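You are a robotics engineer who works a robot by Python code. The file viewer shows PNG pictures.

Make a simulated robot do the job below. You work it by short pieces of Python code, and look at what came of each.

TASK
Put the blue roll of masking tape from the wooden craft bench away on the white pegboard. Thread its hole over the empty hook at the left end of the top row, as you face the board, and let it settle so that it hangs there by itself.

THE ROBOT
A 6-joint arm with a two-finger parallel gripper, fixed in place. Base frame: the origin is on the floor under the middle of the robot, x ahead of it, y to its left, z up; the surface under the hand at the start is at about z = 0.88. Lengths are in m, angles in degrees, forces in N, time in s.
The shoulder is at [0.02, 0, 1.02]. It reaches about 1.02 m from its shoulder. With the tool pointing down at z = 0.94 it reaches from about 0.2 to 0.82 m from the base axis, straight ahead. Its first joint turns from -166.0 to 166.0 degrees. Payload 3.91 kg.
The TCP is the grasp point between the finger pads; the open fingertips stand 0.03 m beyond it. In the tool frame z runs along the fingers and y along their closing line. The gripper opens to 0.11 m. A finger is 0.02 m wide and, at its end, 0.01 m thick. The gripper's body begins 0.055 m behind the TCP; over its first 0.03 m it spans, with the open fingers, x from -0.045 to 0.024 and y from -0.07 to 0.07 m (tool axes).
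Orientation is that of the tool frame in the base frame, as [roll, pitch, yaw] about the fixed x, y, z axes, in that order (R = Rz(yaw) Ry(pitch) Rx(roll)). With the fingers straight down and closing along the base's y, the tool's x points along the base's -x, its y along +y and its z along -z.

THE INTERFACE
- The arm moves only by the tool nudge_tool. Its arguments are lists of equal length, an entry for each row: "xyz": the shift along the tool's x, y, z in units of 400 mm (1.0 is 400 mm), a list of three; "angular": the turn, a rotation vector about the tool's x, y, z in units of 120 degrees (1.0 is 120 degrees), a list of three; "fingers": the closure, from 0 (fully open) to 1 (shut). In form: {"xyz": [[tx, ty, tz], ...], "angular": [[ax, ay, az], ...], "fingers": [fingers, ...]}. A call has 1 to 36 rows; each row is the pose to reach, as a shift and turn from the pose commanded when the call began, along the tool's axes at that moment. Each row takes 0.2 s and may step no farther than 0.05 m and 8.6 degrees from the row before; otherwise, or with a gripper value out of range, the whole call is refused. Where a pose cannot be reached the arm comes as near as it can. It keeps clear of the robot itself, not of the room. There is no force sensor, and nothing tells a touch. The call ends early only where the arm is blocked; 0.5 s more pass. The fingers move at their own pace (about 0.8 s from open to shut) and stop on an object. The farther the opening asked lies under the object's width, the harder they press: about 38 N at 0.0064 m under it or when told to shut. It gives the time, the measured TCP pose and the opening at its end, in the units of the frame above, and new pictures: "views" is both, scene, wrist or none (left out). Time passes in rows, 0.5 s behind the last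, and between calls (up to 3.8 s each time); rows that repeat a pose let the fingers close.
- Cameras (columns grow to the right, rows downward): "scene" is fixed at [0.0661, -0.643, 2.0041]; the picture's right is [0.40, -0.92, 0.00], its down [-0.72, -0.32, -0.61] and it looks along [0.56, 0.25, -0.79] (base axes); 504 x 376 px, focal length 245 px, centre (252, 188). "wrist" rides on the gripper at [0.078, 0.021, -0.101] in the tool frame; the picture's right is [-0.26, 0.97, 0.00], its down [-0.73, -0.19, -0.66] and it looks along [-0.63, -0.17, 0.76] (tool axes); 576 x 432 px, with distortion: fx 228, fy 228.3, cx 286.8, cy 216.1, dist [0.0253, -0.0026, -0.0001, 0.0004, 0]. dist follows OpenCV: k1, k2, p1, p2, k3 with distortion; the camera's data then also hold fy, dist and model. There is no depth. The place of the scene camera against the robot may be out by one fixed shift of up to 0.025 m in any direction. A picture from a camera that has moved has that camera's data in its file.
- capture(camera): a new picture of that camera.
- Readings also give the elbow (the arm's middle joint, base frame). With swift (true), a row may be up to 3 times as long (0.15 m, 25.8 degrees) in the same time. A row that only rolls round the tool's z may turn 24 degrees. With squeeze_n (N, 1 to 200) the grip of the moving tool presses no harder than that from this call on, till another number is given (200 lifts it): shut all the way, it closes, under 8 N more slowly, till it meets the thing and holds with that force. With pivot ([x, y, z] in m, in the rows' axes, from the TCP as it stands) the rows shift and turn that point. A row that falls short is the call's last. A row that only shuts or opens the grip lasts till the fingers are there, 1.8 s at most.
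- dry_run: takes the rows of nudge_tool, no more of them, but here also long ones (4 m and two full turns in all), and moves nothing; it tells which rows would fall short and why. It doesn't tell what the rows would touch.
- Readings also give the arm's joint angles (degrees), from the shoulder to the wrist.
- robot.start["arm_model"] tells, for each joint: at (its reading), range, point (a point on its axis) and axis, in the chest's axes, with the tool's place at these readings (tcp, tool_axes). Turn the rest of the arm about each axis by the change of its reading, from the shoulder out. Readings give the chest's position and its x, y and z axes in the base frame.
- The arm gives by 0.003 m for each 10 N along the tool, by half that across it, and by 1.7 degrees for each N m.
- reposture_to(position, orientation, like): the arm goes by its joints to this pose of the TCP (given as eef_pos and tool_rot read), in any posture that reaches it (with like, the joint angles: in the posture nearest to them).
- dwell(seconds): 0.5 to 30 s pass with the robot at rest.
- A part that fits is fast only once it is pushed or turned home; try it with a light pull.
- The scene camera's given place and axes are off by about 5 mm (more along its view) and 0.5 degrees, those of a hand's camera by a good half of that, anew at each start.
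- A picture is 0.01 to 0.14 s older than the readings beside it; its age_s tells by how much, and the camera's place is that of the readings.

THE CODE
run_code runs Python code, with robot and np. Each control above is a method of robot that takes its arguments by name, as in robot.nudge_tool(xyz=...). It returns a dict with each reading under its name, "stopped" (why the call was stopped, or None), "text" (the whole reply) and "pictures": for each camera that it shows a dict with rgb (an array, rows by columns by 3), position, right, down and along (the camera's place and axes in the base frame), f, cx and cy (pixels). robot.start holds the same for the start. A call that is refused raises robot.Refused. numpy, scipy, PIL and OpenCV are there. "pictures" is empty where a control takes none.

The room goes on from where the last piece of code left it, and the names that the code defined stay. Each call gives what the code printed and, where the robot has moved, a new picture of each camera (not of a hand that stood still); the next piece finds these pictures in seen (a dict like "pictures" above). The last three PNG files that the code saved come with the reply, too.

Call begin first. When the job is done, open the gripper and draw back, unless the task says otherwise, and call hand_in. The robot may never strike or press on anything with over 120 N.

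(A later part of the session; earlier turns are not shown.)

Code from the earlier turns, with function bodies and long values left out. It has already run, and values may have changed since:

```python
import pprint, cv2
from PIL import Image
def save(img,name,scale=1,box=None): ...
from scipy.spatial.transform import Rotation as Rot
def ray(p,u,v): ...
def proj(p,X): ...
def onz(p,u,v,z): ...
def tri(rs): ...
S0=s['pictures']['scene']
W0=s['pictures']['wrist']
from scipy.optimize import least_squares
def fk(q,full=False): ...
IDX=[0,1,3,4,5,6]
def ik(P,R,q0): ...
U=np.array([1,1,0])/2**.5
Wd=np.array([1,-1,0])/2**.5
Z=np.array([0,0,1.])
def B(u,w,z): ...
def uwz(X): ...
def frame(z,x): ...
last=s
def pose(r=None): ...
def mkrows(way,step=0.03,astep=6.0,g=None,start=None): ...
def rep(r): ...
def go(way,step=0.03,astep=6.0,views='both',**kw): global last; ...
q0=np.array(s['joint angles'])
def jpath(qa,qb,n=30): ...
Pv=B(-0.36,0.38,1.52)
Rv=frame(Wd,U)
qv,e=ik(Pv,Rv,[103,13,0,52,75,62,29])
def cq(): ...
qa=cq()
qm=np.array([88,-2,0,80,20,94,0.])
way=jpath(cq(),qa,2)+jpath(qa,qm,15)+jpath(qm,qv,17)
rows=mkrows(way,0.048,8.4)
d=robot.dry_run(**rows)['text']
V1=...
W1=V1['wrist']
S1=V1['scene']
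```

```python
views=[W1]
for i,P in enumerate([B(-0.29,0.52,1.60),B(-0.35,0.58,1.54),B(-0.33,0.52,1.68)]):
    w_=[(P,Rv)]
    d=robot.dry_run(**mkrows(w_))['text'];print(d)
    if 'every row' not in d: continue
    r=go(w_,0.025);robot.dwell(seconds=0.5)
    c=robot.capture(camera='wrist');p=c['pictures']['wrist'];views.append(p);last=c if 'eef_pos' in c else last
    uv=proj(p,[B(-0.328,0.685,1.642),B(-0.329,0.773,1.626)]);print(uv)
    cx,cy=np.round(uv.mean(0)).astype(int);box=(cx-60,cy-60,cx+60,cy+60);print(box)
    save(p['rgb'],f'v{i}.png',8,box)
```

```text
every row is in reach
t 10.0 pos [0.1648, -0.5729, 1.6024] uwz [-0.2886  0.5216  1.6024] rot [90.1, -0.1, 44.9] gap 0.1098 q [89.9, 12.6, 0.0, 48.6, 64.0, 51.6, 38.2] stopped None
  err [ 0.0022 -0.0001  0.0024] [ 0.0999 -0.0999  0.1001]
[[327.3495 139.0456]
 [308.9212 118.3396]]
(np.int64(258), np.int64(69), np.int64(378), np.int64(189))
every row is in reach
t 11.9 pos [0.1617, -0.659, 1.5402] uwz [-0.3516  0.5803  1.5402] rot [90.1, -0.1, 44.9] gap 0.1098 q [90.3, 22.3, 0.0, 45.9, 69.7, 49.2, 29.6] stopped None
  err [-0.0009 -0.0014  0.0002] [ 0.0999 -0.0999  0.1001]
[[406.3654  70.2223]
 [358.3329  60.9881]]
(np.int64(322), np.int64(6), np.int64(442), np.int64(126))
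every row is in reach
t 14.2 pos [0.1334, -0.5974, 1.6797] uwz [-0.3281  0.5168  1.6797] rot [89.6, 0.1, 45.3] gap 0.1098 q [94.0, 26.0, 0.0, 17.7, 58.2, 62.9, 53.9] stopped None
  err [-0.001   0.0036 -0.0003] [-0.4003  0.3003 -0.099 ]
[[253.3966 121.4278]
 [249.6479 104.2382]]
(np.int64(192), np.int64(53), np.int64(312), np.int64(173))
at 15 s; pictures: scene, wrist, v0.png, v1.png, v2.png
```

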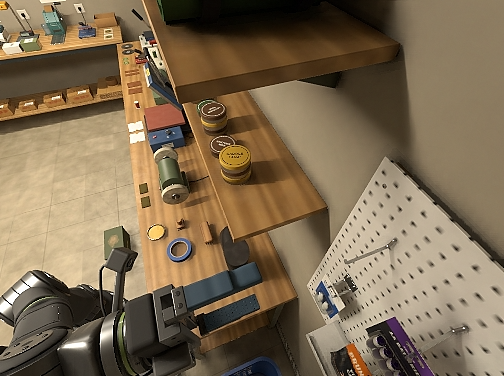

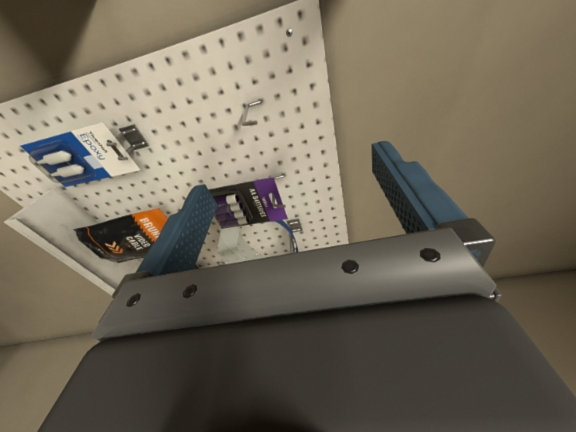

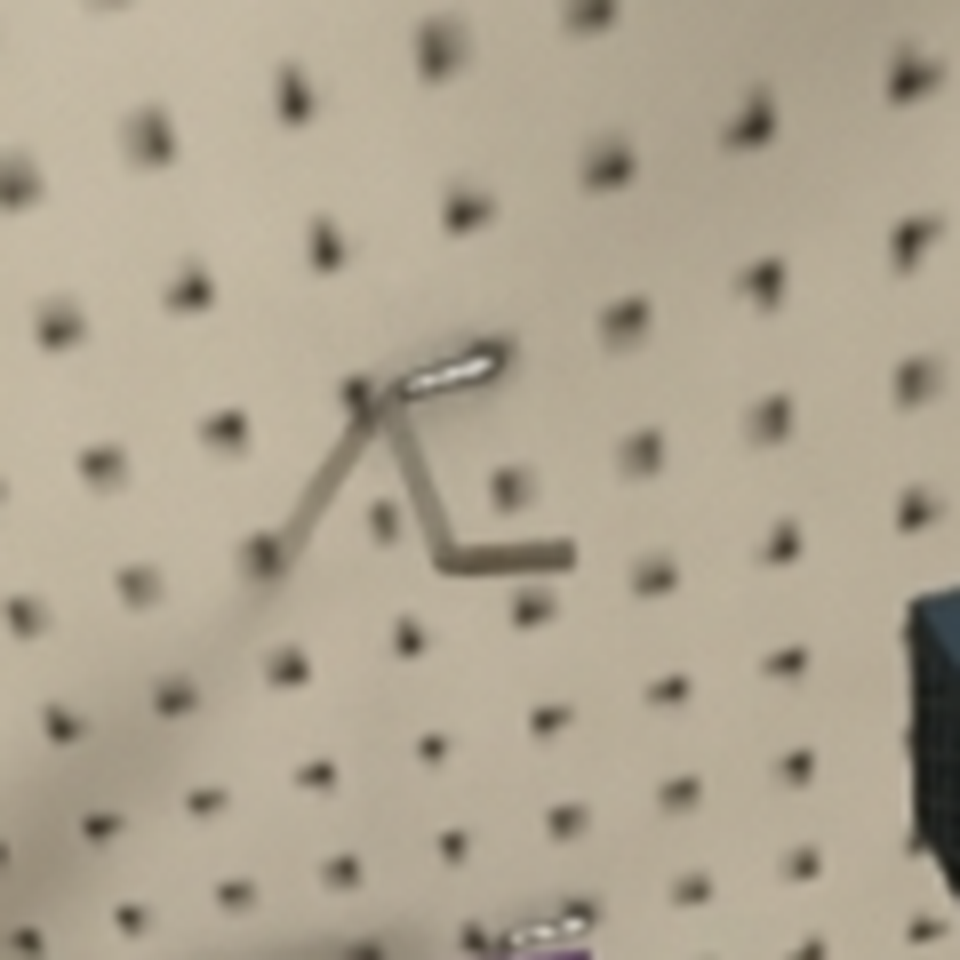

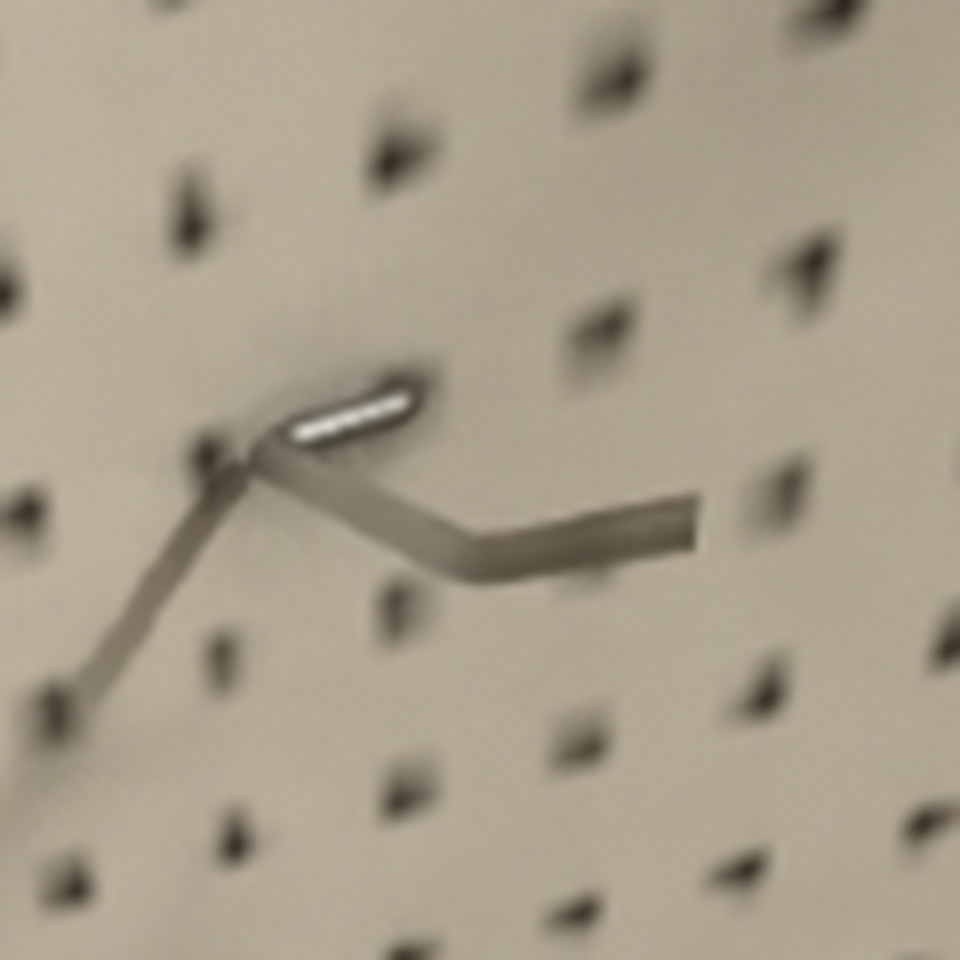

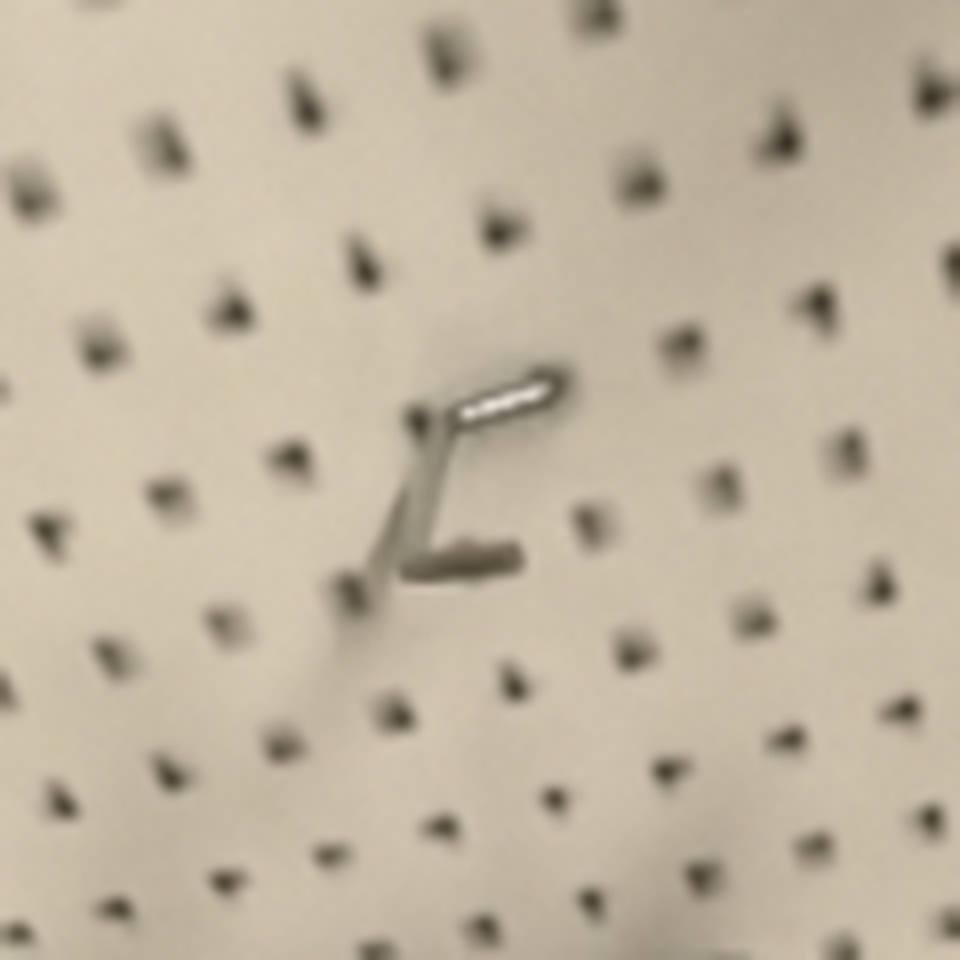

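```python
def px(box,sc,x,y): return (box[0]+x/sc-0.5,box[1]+y/sc-0.5)
boxes=[((310,0),10),((258,69),8),((322,6),8),((192,53),8)]
obs=dict(tip=[(597,284),(574,554),(697,522),(520,558)],knee=[(448,328),(446,563),(477,560),(412,570)],root=[(325,305),(394,398),(268,452),(446,425)],top=[(440,258),(492,360),(412,397),(553,387)])
HK={}
for n,o in obs.items():
    rs=[ray(v,*px(b,sc,*xy)) for v,(b,sc),xy in zip(views,boxes,o)]
    X,e=tri(rs);HK[n]=X;print(n,uwz(X),np.array(e))
print(proj(S1,list(HK.values())))
def onw(p,u,v,w):
    o,d=ray(p,u,v);return o+d*(w-o@Wd)/(d@Wd)
for wl in (0.79,0.81):
    a=onw(S1,983/3,622/3,wl);print('shelf1 wall',uwz(a),'front',uwz(onz(S1,704/3,718/3,a[2])))
    a=onw(S1,1200/3,130/3,wl);print('shelf2 wall',uwz(a),'front',uwz(onz(S1,530/3,260/3,a[2])))
```

```text
tip [-0.3294  0.6884  1.6444] [0.0013 0.0008 0.0007 0.0013]
knee [-0.3294  0.6969  1.6262] [0.0012 0.0007 0.0009 0.0014]
root [-0.3288  0.7733  1.6222] [0.001  0.0009 0.0004 0.0011]
top [-0.3286  0.778   1.6419] [0.0011 0.0007 0.0006 0.0013]
[[348.4341 260.4024]
 [349.4403 262.8739]
 [387.292  247.1658]
 [394.91   240.8488]]
shelf1 wall [-0.17    0.79    1.5082] front [-0.1683  0.5537  1.5082]
shelf2 wall [-0.1699  0.79    1.8748] front [-0.1697  0.5146  1.8748]
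shelf1 wall [-0.1535  0.81    1.4738] front [-0.1517  0.5573  1.4738]
shelf2 wall [-0.1534  0.81    1.8659] front [-0.1532  0.5155  1.8659]
at 15 s; pictures: none, as the robot has not moved
```

```python
qh=[81,38,0,22,54,46,46]
for yaw in (0,10):
  for pitch in (0,6):
    zt=np.cos(np.radians(pitch))*(np.cos(np.radians(yaw))*Wd-np.sin(np.radians(yaw))*U)+np.sin(np.radians(pitch))*Z
    R=frame(zt,U)
    for w_,z_ in [(0.715,1.625),(0.73,1.62),(0.73,1.59)]:
        P=B(-0.329,w_,z_)-0.047*R[:,1]
        q,e=ik(P,R,qh);print(yaw,pitch,w_,z_,np.round(q),round(e,4))
r=go([(Pv,Rv)],0.03,views='none')
Rg=frame(-Z,-Wd)
Pa=B(0.115,0.357,1.20);qa,e=ik(Pa,Rg,q0);print(qa,e)
qm=np.array([88,-1,0,80,20,94,5.])
way=jpath(cq(),qm,18)+jpath(qm,qa,16)
for P,R in way[::3]: print(uwz(P),uwz(R[:,2]))
print(robot.dry_run(**mkrows(way,0.048,8.4))['text'])
```

```text
0 0 0.715 1.625 [80. 46.  0.  2. 46. 52. 57.] 0.0074
0 0 0.73 1.62 [79. 47.  0.  2. 46. 50. 57.] 0.0231
0 0 0.73 1.59 [79. 43.  0. 13. 51. 46. 50.] 0.0
0 6 0.715 1.625 [79. 43.  0. 10. 55. 44. 48.] 0.0
0 6 0.73 1.62 [79. 47.  0.  4. 52. 44. 52.] 0.0
0 6 0.73 1.59 [79. 42.  0. 20. 61. 39. 40.] 0.0
10 0 0.715 1.625 [77. 41.  0. 12. 33. 42. 64.] 0.0
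10 0 0.73 1.62 [76. 44.  0.  7. 31. 44. 66.] 0.0
10 0 0.73 1.59 [76. 39.  0. 21. 37. 36. 59.] 0.0
10 6 0.715 1.625 [76. 38.  0. 19. 42. 33. 57.] 0.0
10 6 0.73 1.62 [76. 41.  0. 15. 39. 34. 59.] 0.0
10 6 0.73 1.59 [76. 38.  0. 26. 48. 28. 49.] 0.0
t 16.7 pos [0.0135, -0.5234, 1.5202] uwz [-0.3606  0.3796  1.5202] rot [89.8, 0.1, 45.2] gap 0.1098 q [111.8, 6.1, 0.0, 68.4, 83.8, 67.8, 16.6] stopped None
  err [-0.0006 -0.0001  0.0002] [-0.2002  0.2002 -0.0997]
[28.6126 -1.6738  0.     92.2397 -0.0021 89.4358 16.3866] 5.425733658753687e-10
[-0.348   0.3871  1.5049] [ 0.0338  0.9977 -0.0595]
[-0.3119  0.4009  1.4603] [ 0.1156  0.9606 -0.2528]
[-0.2785  0.4039  1.4167] [ 0.1783  0.8801 -0.44  ]
[-0.2491  0.3971  1.3761] [ 0.2163  0.7609 -0.6118]
[-0.2247  0.3818  1.3403] [ 0.2256  0.6101 -0.7595]
[-0.2058  0.3598  1.3106] [ 0.2047  0.4366 -0.876 ]
[-0.1773  0.352   1.2883] [ 0.1819  0.2843 -0.9413]
[-0.1181  0.3737  1.2688] [ 0.187   0.1984 -0.9621]
[-0.0574  0.3845  1.2502] [ 0.1669  0.1208 -0.9785]
[0.0029 0.3849 1.2325] [ 0.1252  0.0584 -0.9904]
[0.0608 0.3754 1.2157] [ 0.0672  0.0168 -0.9976]
[0.115 0.357 1.2  ] [ 0.  0. -1.]
every row is in reach
at 17 s; pictures: scene, wrist
```

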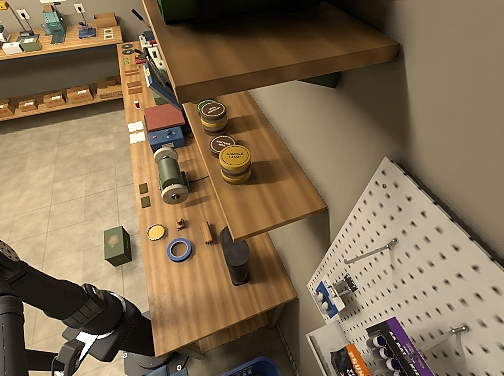

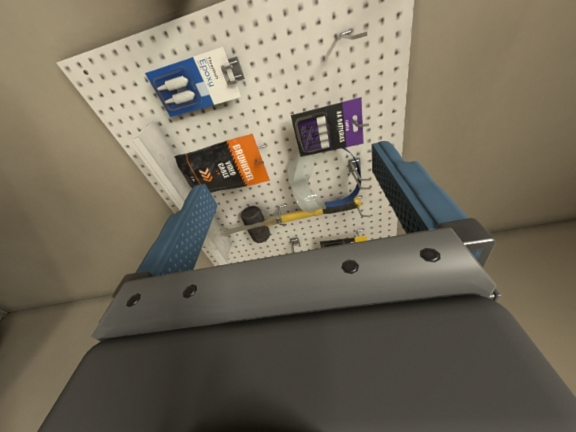

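```python
r=go(way,0.048,8.4)
TV=[]
def cap():
    global last
    robot.dwell(seconds=0.5)
    c=robot.capture(camera='wrist');last=c
    return c['pictures']['wrist']
TV.append(cap())
r=go([(B(0.13,0.357,1.04),Rg)],0.025)
TV.append(cap())
save(TV[0]['rgb'],'a.png',2);save(TV[1]['rgb'],'b.png',2)
```

```text
t 23.9 pos [0.3325, -0.1696, 1.2009] uwz [0.1152 0.355  1.2009] rot [180.0, -0.2, 134.9] gap 0.1098 q [28.7, -1.6, 0.0, 92.1, 0.1, 89.6, 16.5] stopped None
  err [-0.0013  0.0015  0.0009] [-0.0002  0.2     0.1   ]
Traceback (most recent call last):
  File "code14", line 10, in <module>
    r=go([(B(0.13,0.357,1.04),Rg)],0.025)
  File "code3", line 47, in go
    rows=mkrows(way,step,astep); assert len(rows['xyz'])<=36,len(rows['xyz'])
  File "code3", line 34, in mkrows
    P0,R0=start or pose(); xyz=[];ang=[];Pa,Ra=P0,R0
                   ~~~~^^
  File "code3", line 32, in pose
    return np.array(r['eef_pos']),Rot.from_euler('xyz',r['tool_rot'],degrees=True).as_matrix()
                    ~^^^^^^^^^^^
KeyError: 'eef_pos'
at 24 s; pictures: scene, wrist
```

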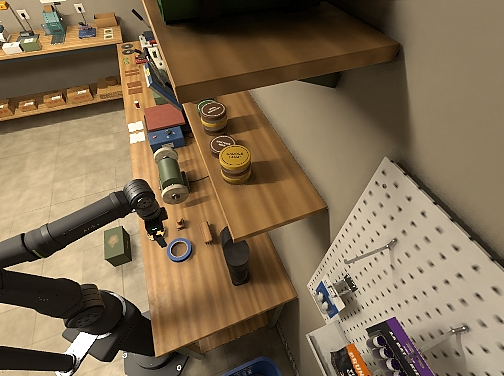

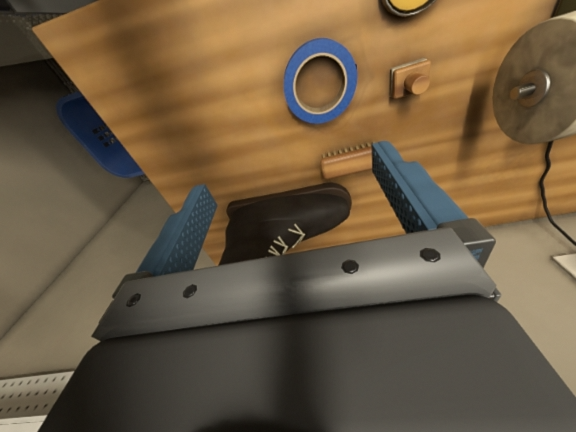

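```python
last=r
def cap():
    global last
    last=robot.dwell(seconds=0.5)
    return robot.capture(camera='wrist')['pictures']['wrist']
r=go([(B(0.15,0.35,1.03),Rg)],0.025)
TV.append(cap())
save(TV[0]['rgb'],'a.png',6,(260,20,380,140));save(TV[1]['rgb'],'b.png',4,(190,10,410,230))
```

```text
t 26.3 pos [0.3548, -0.1435, 1.0273] uwz [0.1494 0.3524 1.0273] rot [179.9, -0.2, 134.6] gap 0.1098 q [23.4, 7.2, 0.0, 109.6, 0.3, 63.5, 21.8] stopped None
  err [ 0.0012 -0.0021 -0.0027] [-0.1007  0.1997  0.4002]
at 27 s; pictures: scene, wrist, a.png, b.png
```

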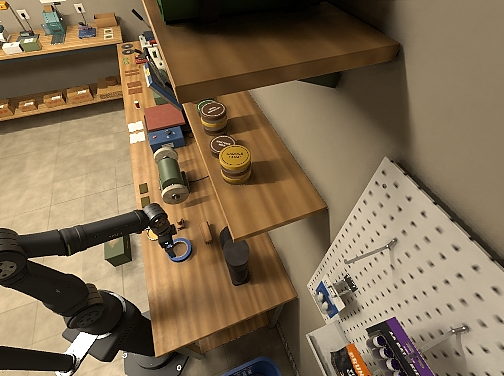

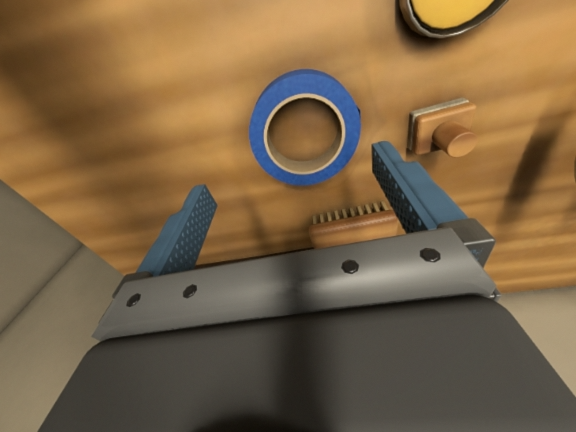

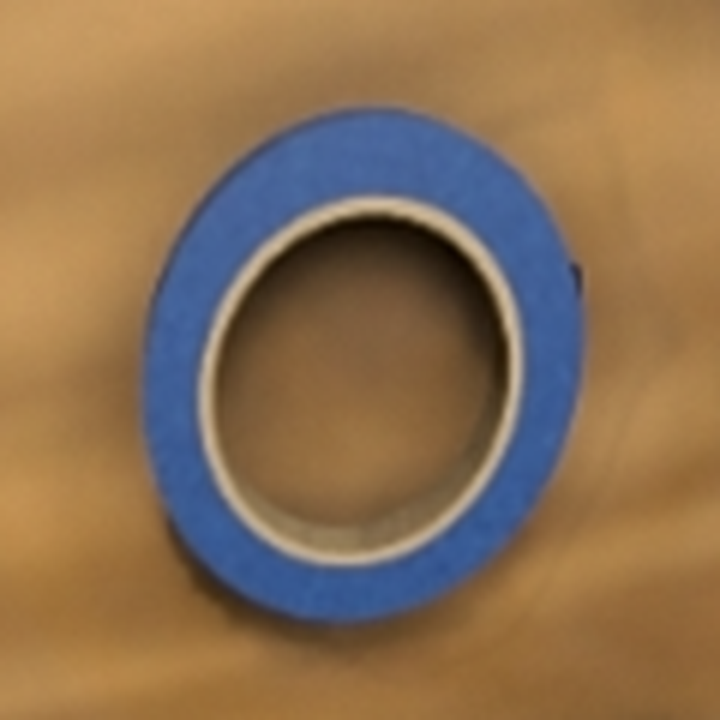

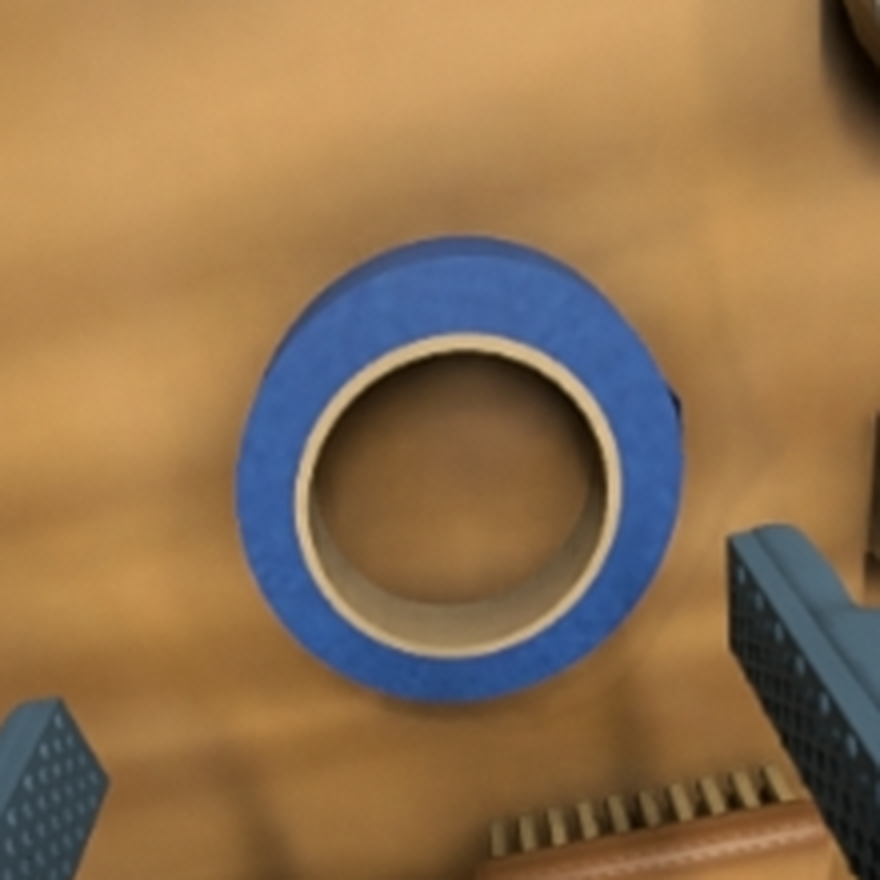

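```python
from scipy import ndimage as ndi
def bluemask(p):
    a=p['rgb'].astype(float); return (a[...,2]-a[...,0]>25)&(a[...,2]-a[...,1]>25)
def edges(p,c):
    a=p['rgb'].astype(float);b=a[...,2]-a[...,0];inn=[];out=[]
    for t in np.linspace(0,2*np.pi,72,endpoint=False):
        rr=np.arange(0,80,0.1);xs=c[0]+rr*np.cos(t);ys=c[1]+rr*np.sin(t)
        v=ndi.map_coordinates(b,[ys,xs],order=1,mode='nearest')
        i=np.argmax(v>15)
        if i==0: continue
        j=i+np.argmax(v[i:]<15)
        inn.append((xs[i],ys[i]));out.append((xs[j],ys[j]))
    return np.array(inn),np.array(out)
VV=[W0,TV[0],TV[1]];CC=[(235,120),(320,84),(304,133)]
E=[edges(p,c) for p,c in zip(VV,CC)]
RS=[[ray(p,*uv) for uv in e[0]] for p,e in zip(VV,E)]
def f(x):
    res=[]
    for rs in RS:
        for o,d in rs:
            X=o+d*(x[2]-o[2])/d[2];res.append(np.hypot(*(X[:2]-x[:2]))-x[3])
    return np.array(res)
ft=least_squares(f,[0.367,-0.138,0.913,0.04]);print(ft.x,uwz(ft.x[:3]),ft.fun.std())
TC=ft.x[:3]
p=TV[1]
print('outer',np.round([np.hypot(*(onz(p,*uv,TC[2])-TC)[:2]) for uv in E[2][1][::4]],4))
for xy in [(312,490),(608,490),(460,351),(450,645)]:
    print('inner',np.hypot(*(onz(p,*px((190,10),4,*xy),TC[2])-TC)[:2]))
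for z in (0.87,0.875,0.88,0.885,0.89):
    print(z,[round(np.hypot(*(onz(p,*px((190,10),4,*xy),z)-TC)[:2]),4) for xy in [(445,604),(460,237)]])
```

```text
[ 0.3759 -0.1441  0.9045  0.0412] [0.1639 0.3677 0.9045] 0.0002994192211393434
outer [0.0557 0.0556 0.0554 0.0555 0.0555 0.0555 0.0551 0.055  0.0549 0.0552
 0.0551 0.0563 0.0578 0.0586 0.0582 0.0568 0.0556 0.0566]
inner 0.03660055296773481
inner 0.03782374431827434
inner 0.037437621580729996
inner 0.03669580097365755
0.87 [np.float64(0.0418), np.float64(0.054)]
0.875 [np.float64(0.0393), np.float64(0.0547)]
0.88 [np.float64(0.0367), np.float64(0.0554)]
0.885 [np.float64(0.0342), np.float64(0.0561)]
0.89 [np.float64(0.0317), np.float64(0.0568)]
at 27 s; pictures: none, as the robot has not moved
```

```python
grip=0.545
Pg=B(0.1639-0.0463,0.3677,0.914)
r=go([(Pg+0.11*Z,Rg),(Pg+0.045*Z,Rg)],0.015)
r=go([(Pg+0.035*Z,Rg)],0.01)
p=cap();rep(last)
inn,out=edges(p,proj(p,TC)[0])
def draw(p,pts,name,sc=3,box=None):
    im=cv2.resize(p['rgb'],None,fx=sc,fy=sc,interpolation=cv2.INTER_CUBIC)
    for uv in proj(p,pts): cv2.circle(im,(int((uv[0]+.5)*sc),int((uv[1]+.5)*sc)),2,(255,0,0),-1)
    if box: im=im[box[1]*sc:box[3]*sc,box[0]*sc:box[2]*sc]
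    Image.fromarray(im).save(name)
def circ(C,R,r,n=48): t=np.linspace(0,2*np.pi,n,endpoint=False);return C+r*(np.outer(np.cos(t),R[:,0])+np.outer(np.sin(t),R[:,1]))
draw(p,np.r_[circ(TC,np.eye(3),0.0412),circ(TC,np.eye(3),0.0553)],'a.png',3,(150,50,500,300))
```

```text
t 28.8 pos [0.3437, -0.1774, 0.9596] uwz [0.1176 0.3685 0.9596] rot [-179.7, 0.0, 135.2] gap 0.05 q [28.5, 14.0, 0.0, 113.9, -0.4, 52.2, 16.4] stopped None
  err [ 0.0005 -0.0006  0.0006] [ 0.3    -0.0005 -0.2   ]
t 29.7 pos [0.3439, -0.1762, 0.9502] uwz [0.1186 0.3678 0.9502] rot [179.9, 0.1, 135.3] gap 0.05 q [28.6, 15.0, 0.0, 114.8, 0.1, 50.1, 16.0] stopped None
  err [0.0007 0.0006 0.0012] [-0.1003 -0.0997 -0.3001]
t 30.2 pos [0.3439, -0.1762, 0.9503] uwz [0.1186 0.3678 0.9503] rot [179.9, 0.1, 135.3] gap 0.05 q [28.6, 15.0, 0.0, 114.8, 0.1, 50.1, 16.1] stopped None
at 30 s; pictures: scene, wrist, a.png
```

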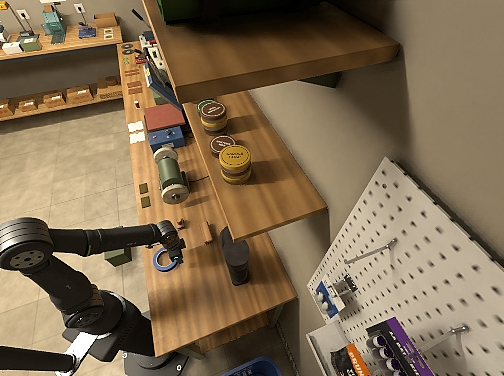

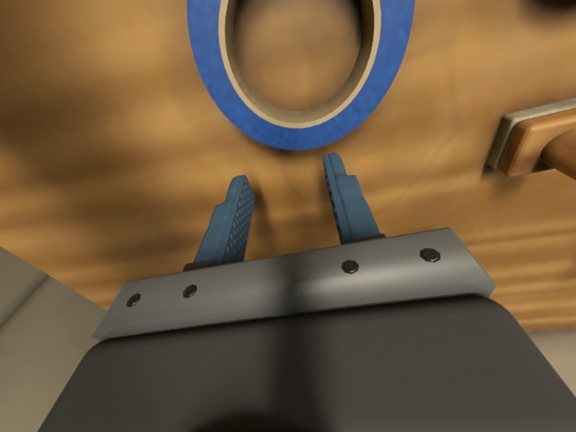

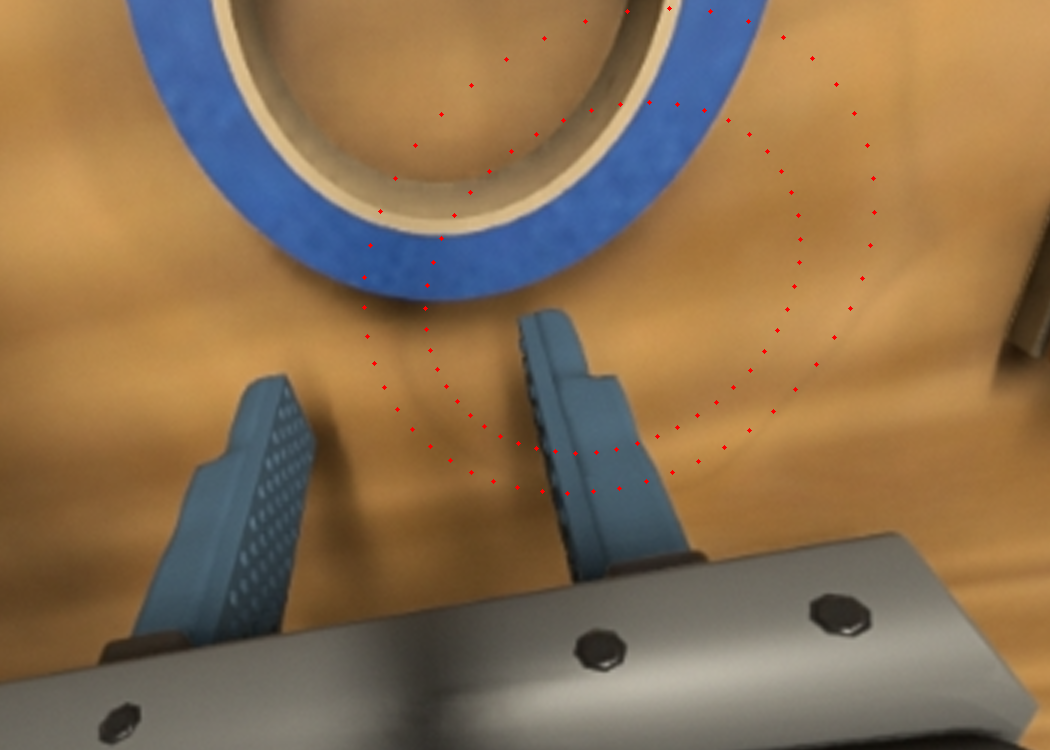

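```python
Sb=robot.capture(camera='scene')['pictures']['scene']
print(uwz(onz(Sb,166,260,0.9045)),uwz(onz(S0,179.5,250,0.9045)))
r=go([(B(0.1186,0.3678,1.0),Rg),(B(0.12,0.33,1.04),Rg)],0.02)
p=cap();TV2=[p]
def fitring(p,c,z=0.9045):
    inn,out=edges(p,c);X=np.array([onz(p,*uv,z) for uv in inn])
    ft=least_squares(lambda x:np.hypot(X[:,0]-x[0],X[:,1]-x[1])-x[2],[*X.mean(0)[:2],0.041],loss='soft_l1',f_scale=0.001)
    return np.array([*ft.x[:2],z]),ft.x[2],ft.fun.std()
c=proj(p,onz(Sb,166,260,0.9045)+(TC-onz(S0,179.5,250,0.9045)))[0];print(c)
C,rr,sd=fitring(p,c);print(C,uwz(C),rr,sd)
robot.dwell(seconds=2);p2=cap();C2,rr,sd=fitring(p2,c);print(C2,uwz(C2),rr,sd)
Sc=robot.capture(camera='scene')['pictures']['scene']
Image.fromarray(np.hstack([S0['rgb'][180:370,110:310],Sc['rgb'][180:370,110:310]])).resize((1600,760),Image.LANCZOS).save('a.png')
```

```text
[0.1399 0.2878 0.9045] [0.1661 0.3555 0.9045]
t 31.9 pos [0.3173, -0.1498, 1.0368] uwz [0.1184 0.3303 1.0368] rot [179.8, 0.2, 134.8] gap 0.05 q [26.7, 1.9, 0.0, 113.5, 0.0, 64.5, 18.5] stopped None
  err [-0.0009 -0.0013 -0.0032] [-0.1997 -0.2003  0.1997]
[297.4479  85.965 ]
[ 0.3142 -0.1127  0.9045] [0.1425 0.3019 0.9045] 0.041163996650979334 6.163806091482683e-05
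[ 0.3142 -0.1127  0.9045] [0.1425 0.3019 0.9045] 0.04116586321768579 5.9196614674504886e-05
at 35 s; pictures: scene, wrist, a.png
```

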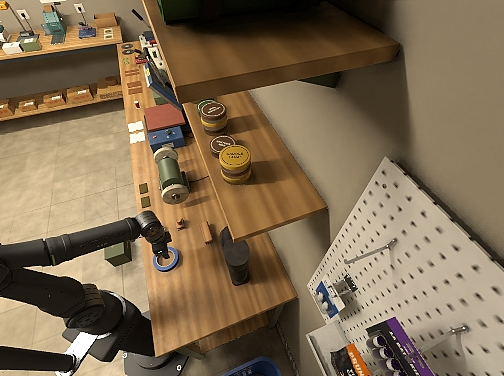

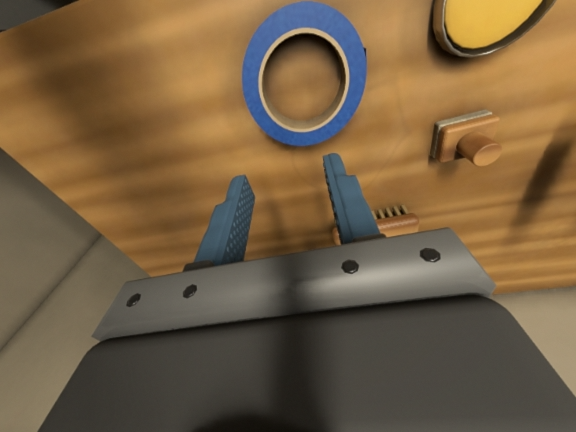

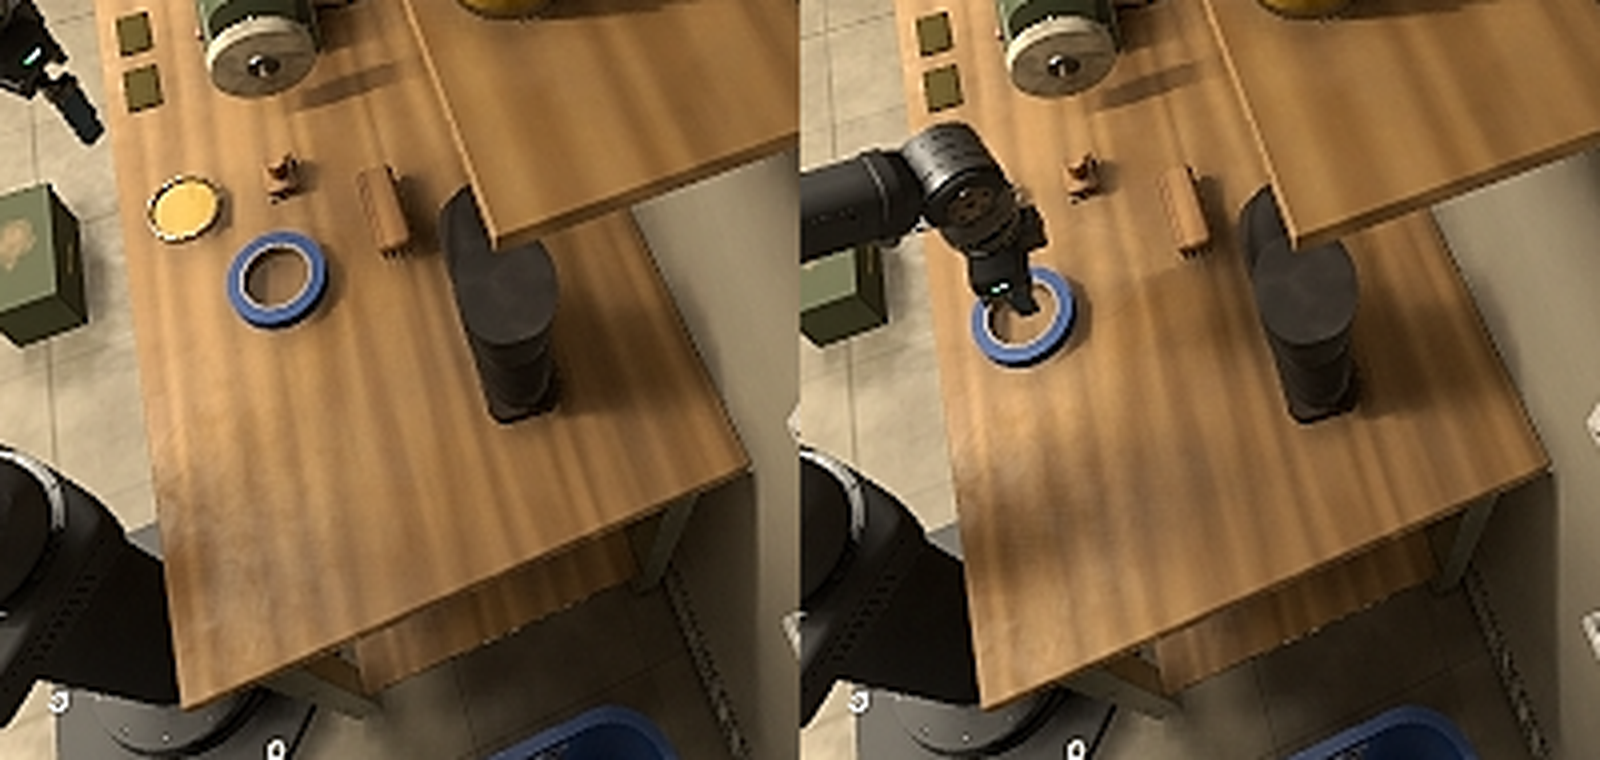

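```python
TC=C2
Pg=TC-0.0463*U;Pg[2]=0.914
w_=[(Pg+0.11*Z,Rg),(Pg+0.04*Z,Rg)]
print(robot.dry_run(**mkrows(w_+[(Pg,Rg)],0.015))['text'])
r=go(w_,0.015)
p=cap();rep(last)
draw(p,np.r_[circ(TC,np.eye(3),0.0412),circ(TC,np.eye(3),0.0553)],'a.png',3,(150,50,500,300))
```

```text
every row is in reach
t 36.8 pos [0.2806, -0.144, 0.9563] uwz [0.0966 0.3002 0.9563] rot [-179.7, -0.1, 135.0] gap 0.05 q [28.7, 5.6, 0.0, 124.2, -0.4, 50.4, 16.7] stopped None
  err [-0.0009  0.0014  0.0023] [ 0.3     0.1    -0.0003]
t 37.3 pos [0.2805, -0.144, 0.9566] uwz [0.0965 0.3002 0.9566] rot [-179.7, -0.1, 135.0] gap 0.05 q [28.7, 5.5, 0.0, 124.2, -0.4, 50.4, 16.7] stopped None
at 37 s; pictures: scene, wrist, a.png
```

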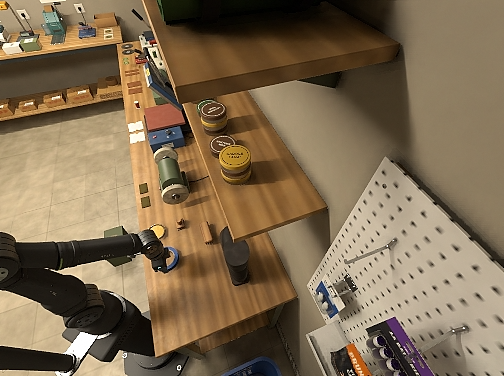

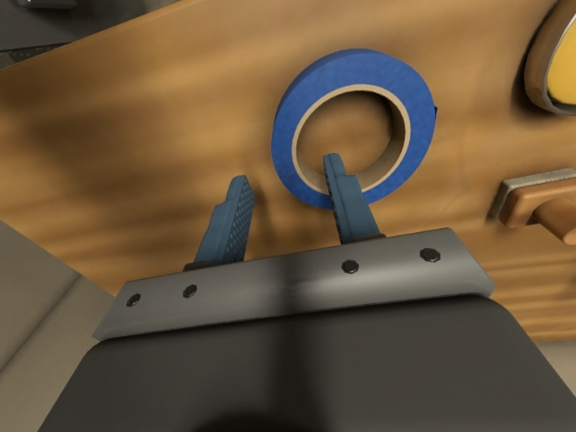

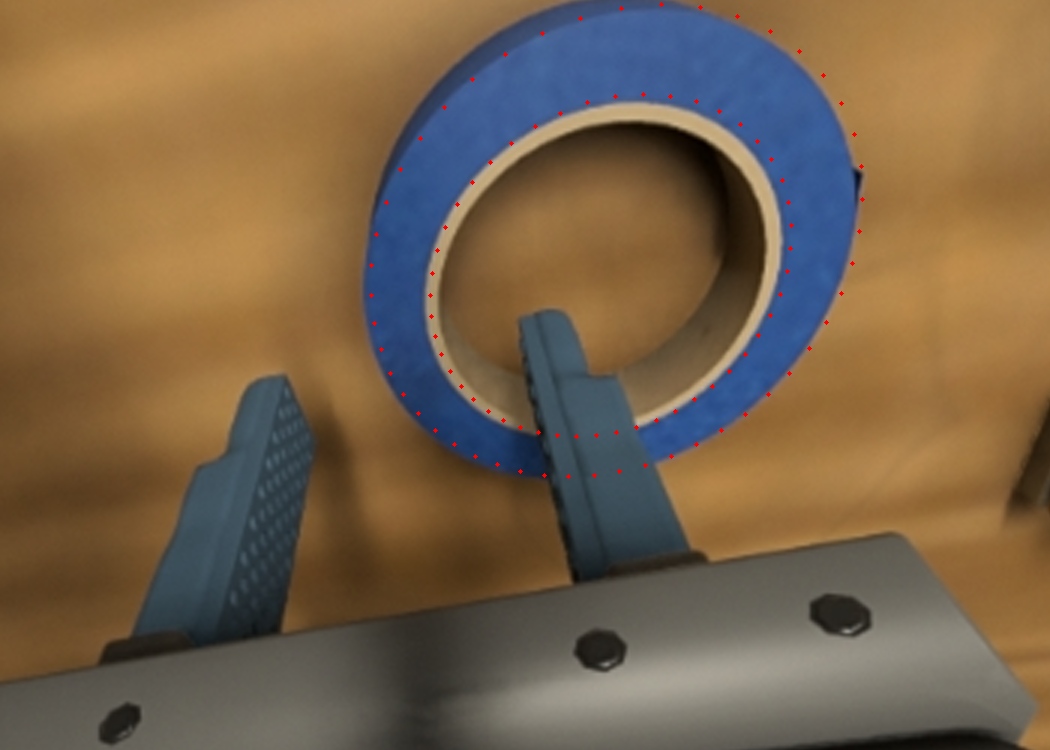

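```python
Pg2=Pg-0.0005*U+0.0005*Z
r=go([(Pg2+0.02*Z,Rg)],0.01,views='none')
r=go([(Pg2,Rg)],0.006)
p=cap();rep(last)
draw(p,np.r_[circ(TC,np.eye(3),0.0412),circ(TC,np.eye(3),0.0553)],'a.png',3,(150,30,520,300))
```

```text
t 38.3 pos [0.2817, -0.1466, 0.9354] uwz [0.0955 0.3029 0.9354] rot [179.9, 0.0, 135.0] gap 0.05 q [29.5, 8.4, 0.0, 125.4, 0.2, 46.2, 15.5] stopped None
  err [ 0.0005 -0.0009  0.0009] [-0.1 -0.   0. ]
t 39.3 pos [0.2809, -0.1459, 0.9156] uwz [0.0955 0.3018 0.9156] rot [179.9, 0.0, 134.9] gap 0.05 q [29.2, 11.3, 0.0, 126.8, 0.1, 41.9, 15.8] stopped None
  err [-0.0003 -0.0002  0.0011] [-0.1    -0.0001  0.1   ]
t 39.8 pos [0.281, -0.1459, 0.9159] uwz [0.0955 0.3019 0.9159] rot [179.9, -0.1, 134.9] gap 0.05 q [29.2, 11.3, 0.0, 126.8, 0.2, 41.9, 15.8] stopped None
at 40 s; pictures: scene, wrist, a.png
```

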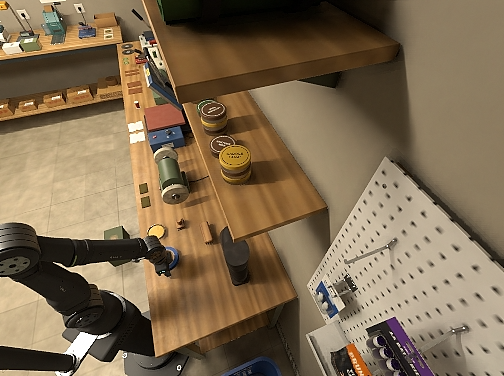

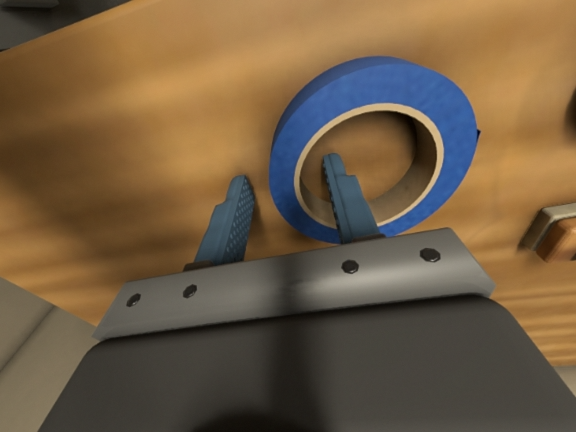

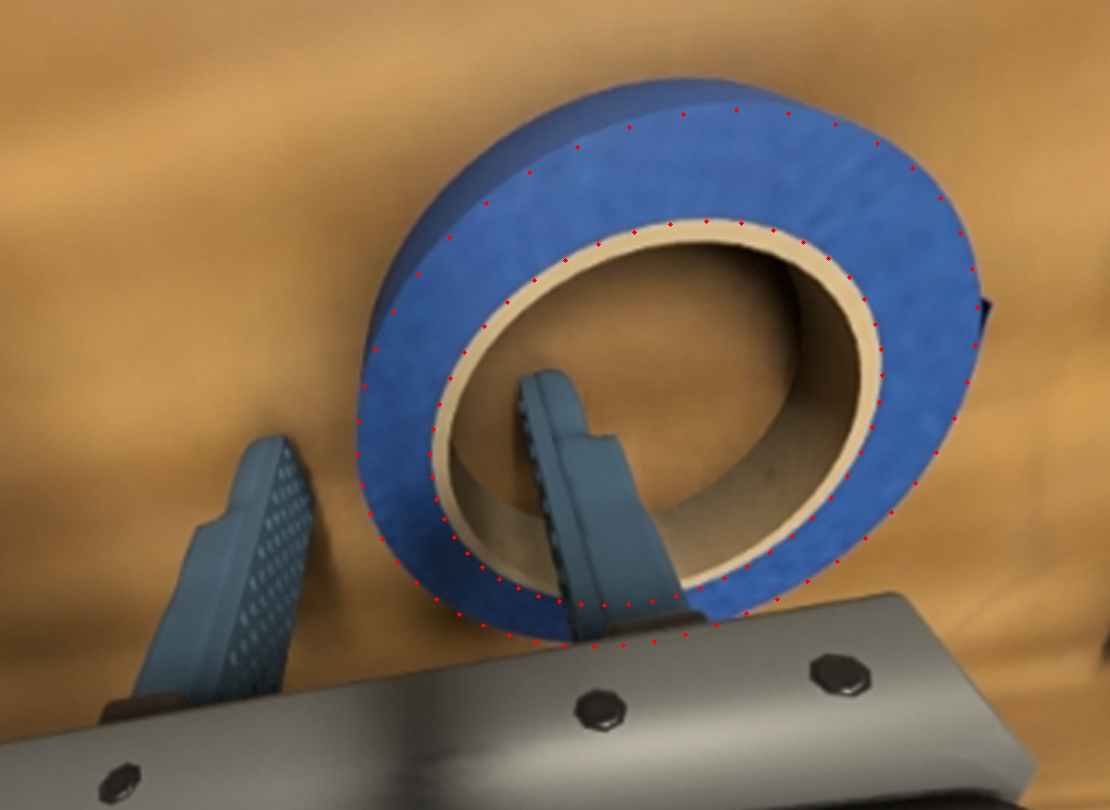

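```python
P,R=pose()
r=go([(P-0.002*Z,R)],0.006,views='none')
gs=[0.6,0.66,0.72,0.77,0.81,0.85,0.9,1,1,1]
last=robot.nudge_tool(xyz=[[0,0,0]]*len(gs),angular=[[0,0,0]]*len(gs),fingers=gs,views='wrist');rep(last)
grip=1.0
G0=last['pictures']['wrist']
P,R=pose()
r=go([(P+0.02*Z,R)],0.007,views='none')
r=go([(P+0.08*Z+0.01*Wd,R)],0.015)
G1=cap()
Image.fromarray(np.hstack([G0['rgb'][30:280,220:520],G1['rgb'][30:280,220:520]])).resize((1500,625),Image.LANCZOS).save('a.png')
```

```text
t 40.4 pos [0.2798, -0.1453, 0.9135] uwz [0.0951 0.3006 0.9135] rot [179.9, 0.0, 134.9] gap 0.05 q [29.2, 11.7, 0.0, 126.9, 0.2, 41.4, 15.8] stopped None
  err [-0.0012  0.0006 -0.0004] [-0.     -0.1    -0.0002]
t 42.7 pos [0.2797, -0.1453, 0.9136] uwz [0.095  0.3005 0.9136] rot [180.0, 0.0, 134.9] gap 0.0152 q [29.2, 11.7, 0.0, 126.9, 0.0, 41.4, 15.9] stopped None
t 43.7 pos [0.2804, -0.1453, 0.9326] uwz [0.0955 0.301  0.9326] rot [180.0, -0.1, 134.9] gap 0.0152 q [29.1, 8.6, 0.0, 125.8, 0.0, 45.5, 16.0] stopped None
  err [ 0.0007  0.     -0.001 ] [-0.   0.1 -0. ]
t 45.1 pos [0.2868, -0.1522, 0.9934] uwz [0.0952 0.3104 0.9934] rot [180.0, 0.0, 134.9] gap 0.0152 q [29.8, 2.6, 0.0, 120.4, 0.0, 57.0, 15.4] stopped None
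  err [ 0.      0.0002 -0.0002] [0. 0. 0.]
at 46 s; pictures: scene, wrist, a.png
```

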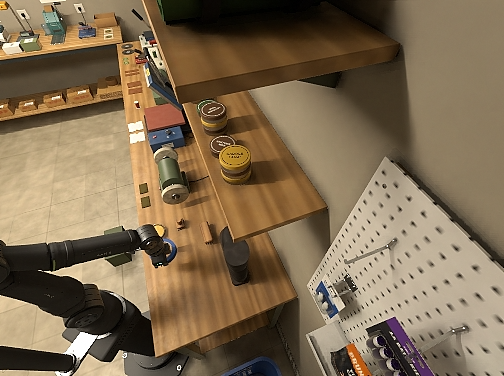

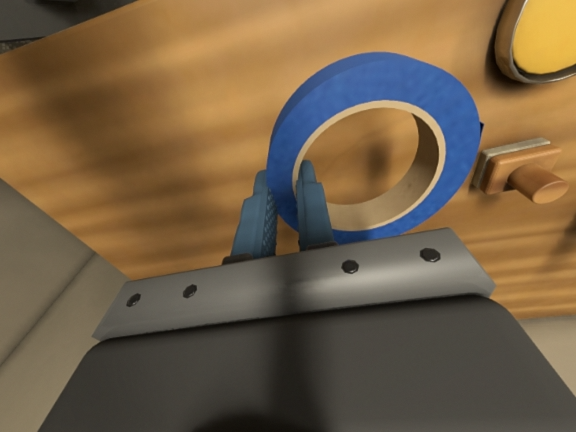

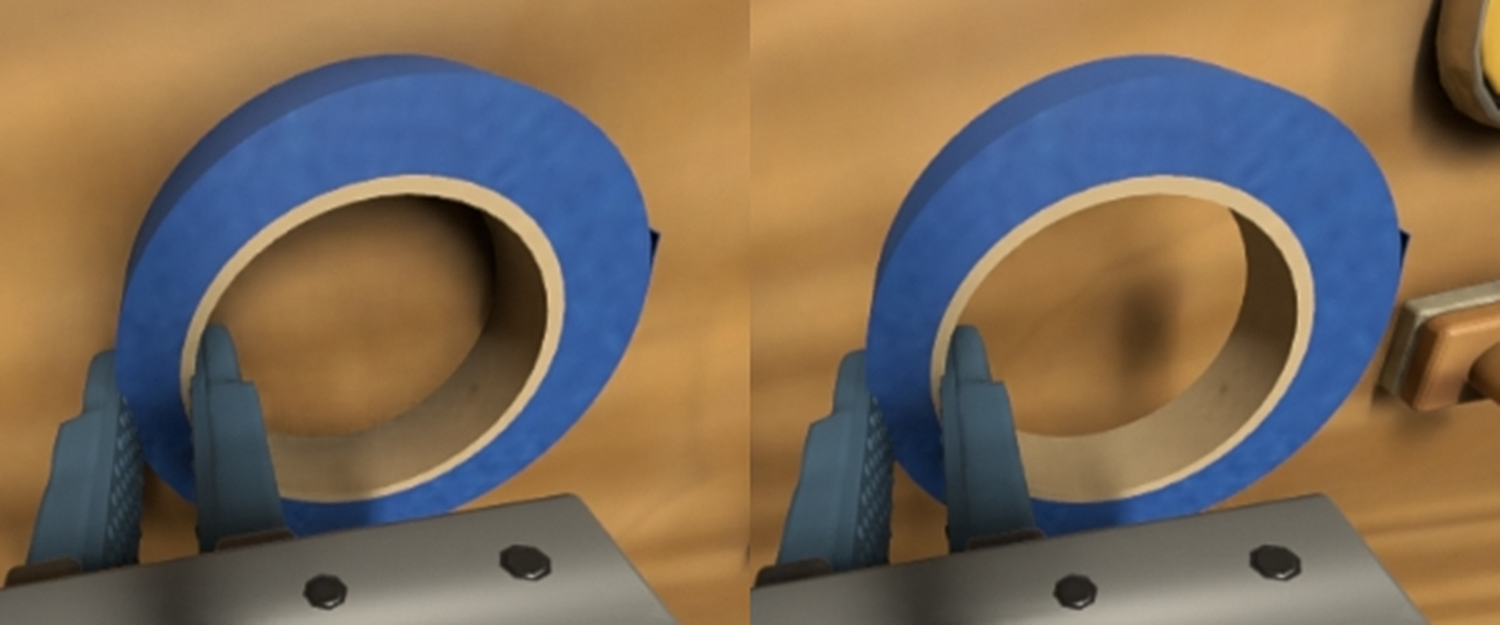

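```python
def toolcam(p):
    P,R=pose();q=dict(p)
    q['position']=R.T@(p['position']-P)
    for k in('right','down','along'): q[k]=R.T@p[k]
    return q
def ringfit(p,c=(370,160)):
    t=toolcam(p);inn,out=edges(p,c)
    keep=[(u,v) for u,v in inn if not(u<342 and v>150) and v<228]
    rs=[ray(t,*uv) for uv in keep]
    def f(x):
        n=Rot.from_rotvec([x[3],x[4],0]).apply([0,0,1.])
        return np.array([np.linalg.norm(o+d*((x[:3]-o)@n)/(d@n)-x[:3])-0.0412 for o,d in rs])
    ft=least_squares(f,[0,0.046,0.009,0,0],loss='soft_l1',f_scale=0.0003)
    return ft.x[:3],np.degrees(ft.x[3:]),ft.fun.std(),len(keep)
print(ringfit(G1))
r=go([(Pa,Rg)],0.025,views='none')
qm=np.array([88,-1,0,80,20,94,5.])
way=jpath(cq(),qm,24)
d=robot.dry_run(**mkrows(way,0.048,8.4))['text'];print(d)
if 'every row' in d:
    r=go(way,0.048,8.4,views='none')
    way=jpath(cq(),qv,28)
    d=robot.dry_run(**mkrows(way,0.048,8.4))['text'];print(d)
    if 'every row' in d: r=go(way,0.048,8.4)
G2=cap();print(ringfit(G2))
save(G2['rgb'],'a.png',2)
```

```text
(array([-0.0004,  0.0449,  0.011 ]), array([-0.3739,  0.0237]), np.float64(3.245956638767565e-05), 52)
t 47.8 pos [0.3329, -0.17, 1.2035] uwz [0.1152 0.3556 1.2035] rot [180.0, 0.0, 134.9] gap 0.0152 q [28.4, -1.8, 0.0, 92.0, 0.0, 89.8, 16.7] stopped None
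  err [-0.0009  0.0011  0.0035] [-0.  -0.   0.1]
every row is in reach
t 53.1 pos [0.1056, -0.3809, 1.2933] uwz [-0.1947  0.344   1.2933] rot [159.9, 5.4, 88.8] gap 0.0152 q [87.5, -0.8, 0.0, 80.1, 19.8, 93.7, 5.0] stopped None
  err [ 0.0023  0.0001 -0.0016] [ 0.1958  0.1679 -0.0962]
every row is in reach
t 59.0 pos [0.013, -0.5248, 1.5193] uwz [-0.3619  0.3803  1.5193] rot [89.6, 0.2, 44.9] gap 0.0151 q [111.8, 6.1, 0.0, 68.5, 83.9, 67.5, 16.5] stopped None
  err [-0.0011 -0.0015 -0.0007] [-0.3998 -0.0993 -0.2003]
(array([0.0003, 0.0457, 0.0093]), array([0.08  , 0.2397]), np.float64(0.00845448400562885), 55)
at 60 s; pictures: scene, wrist, a.png
```

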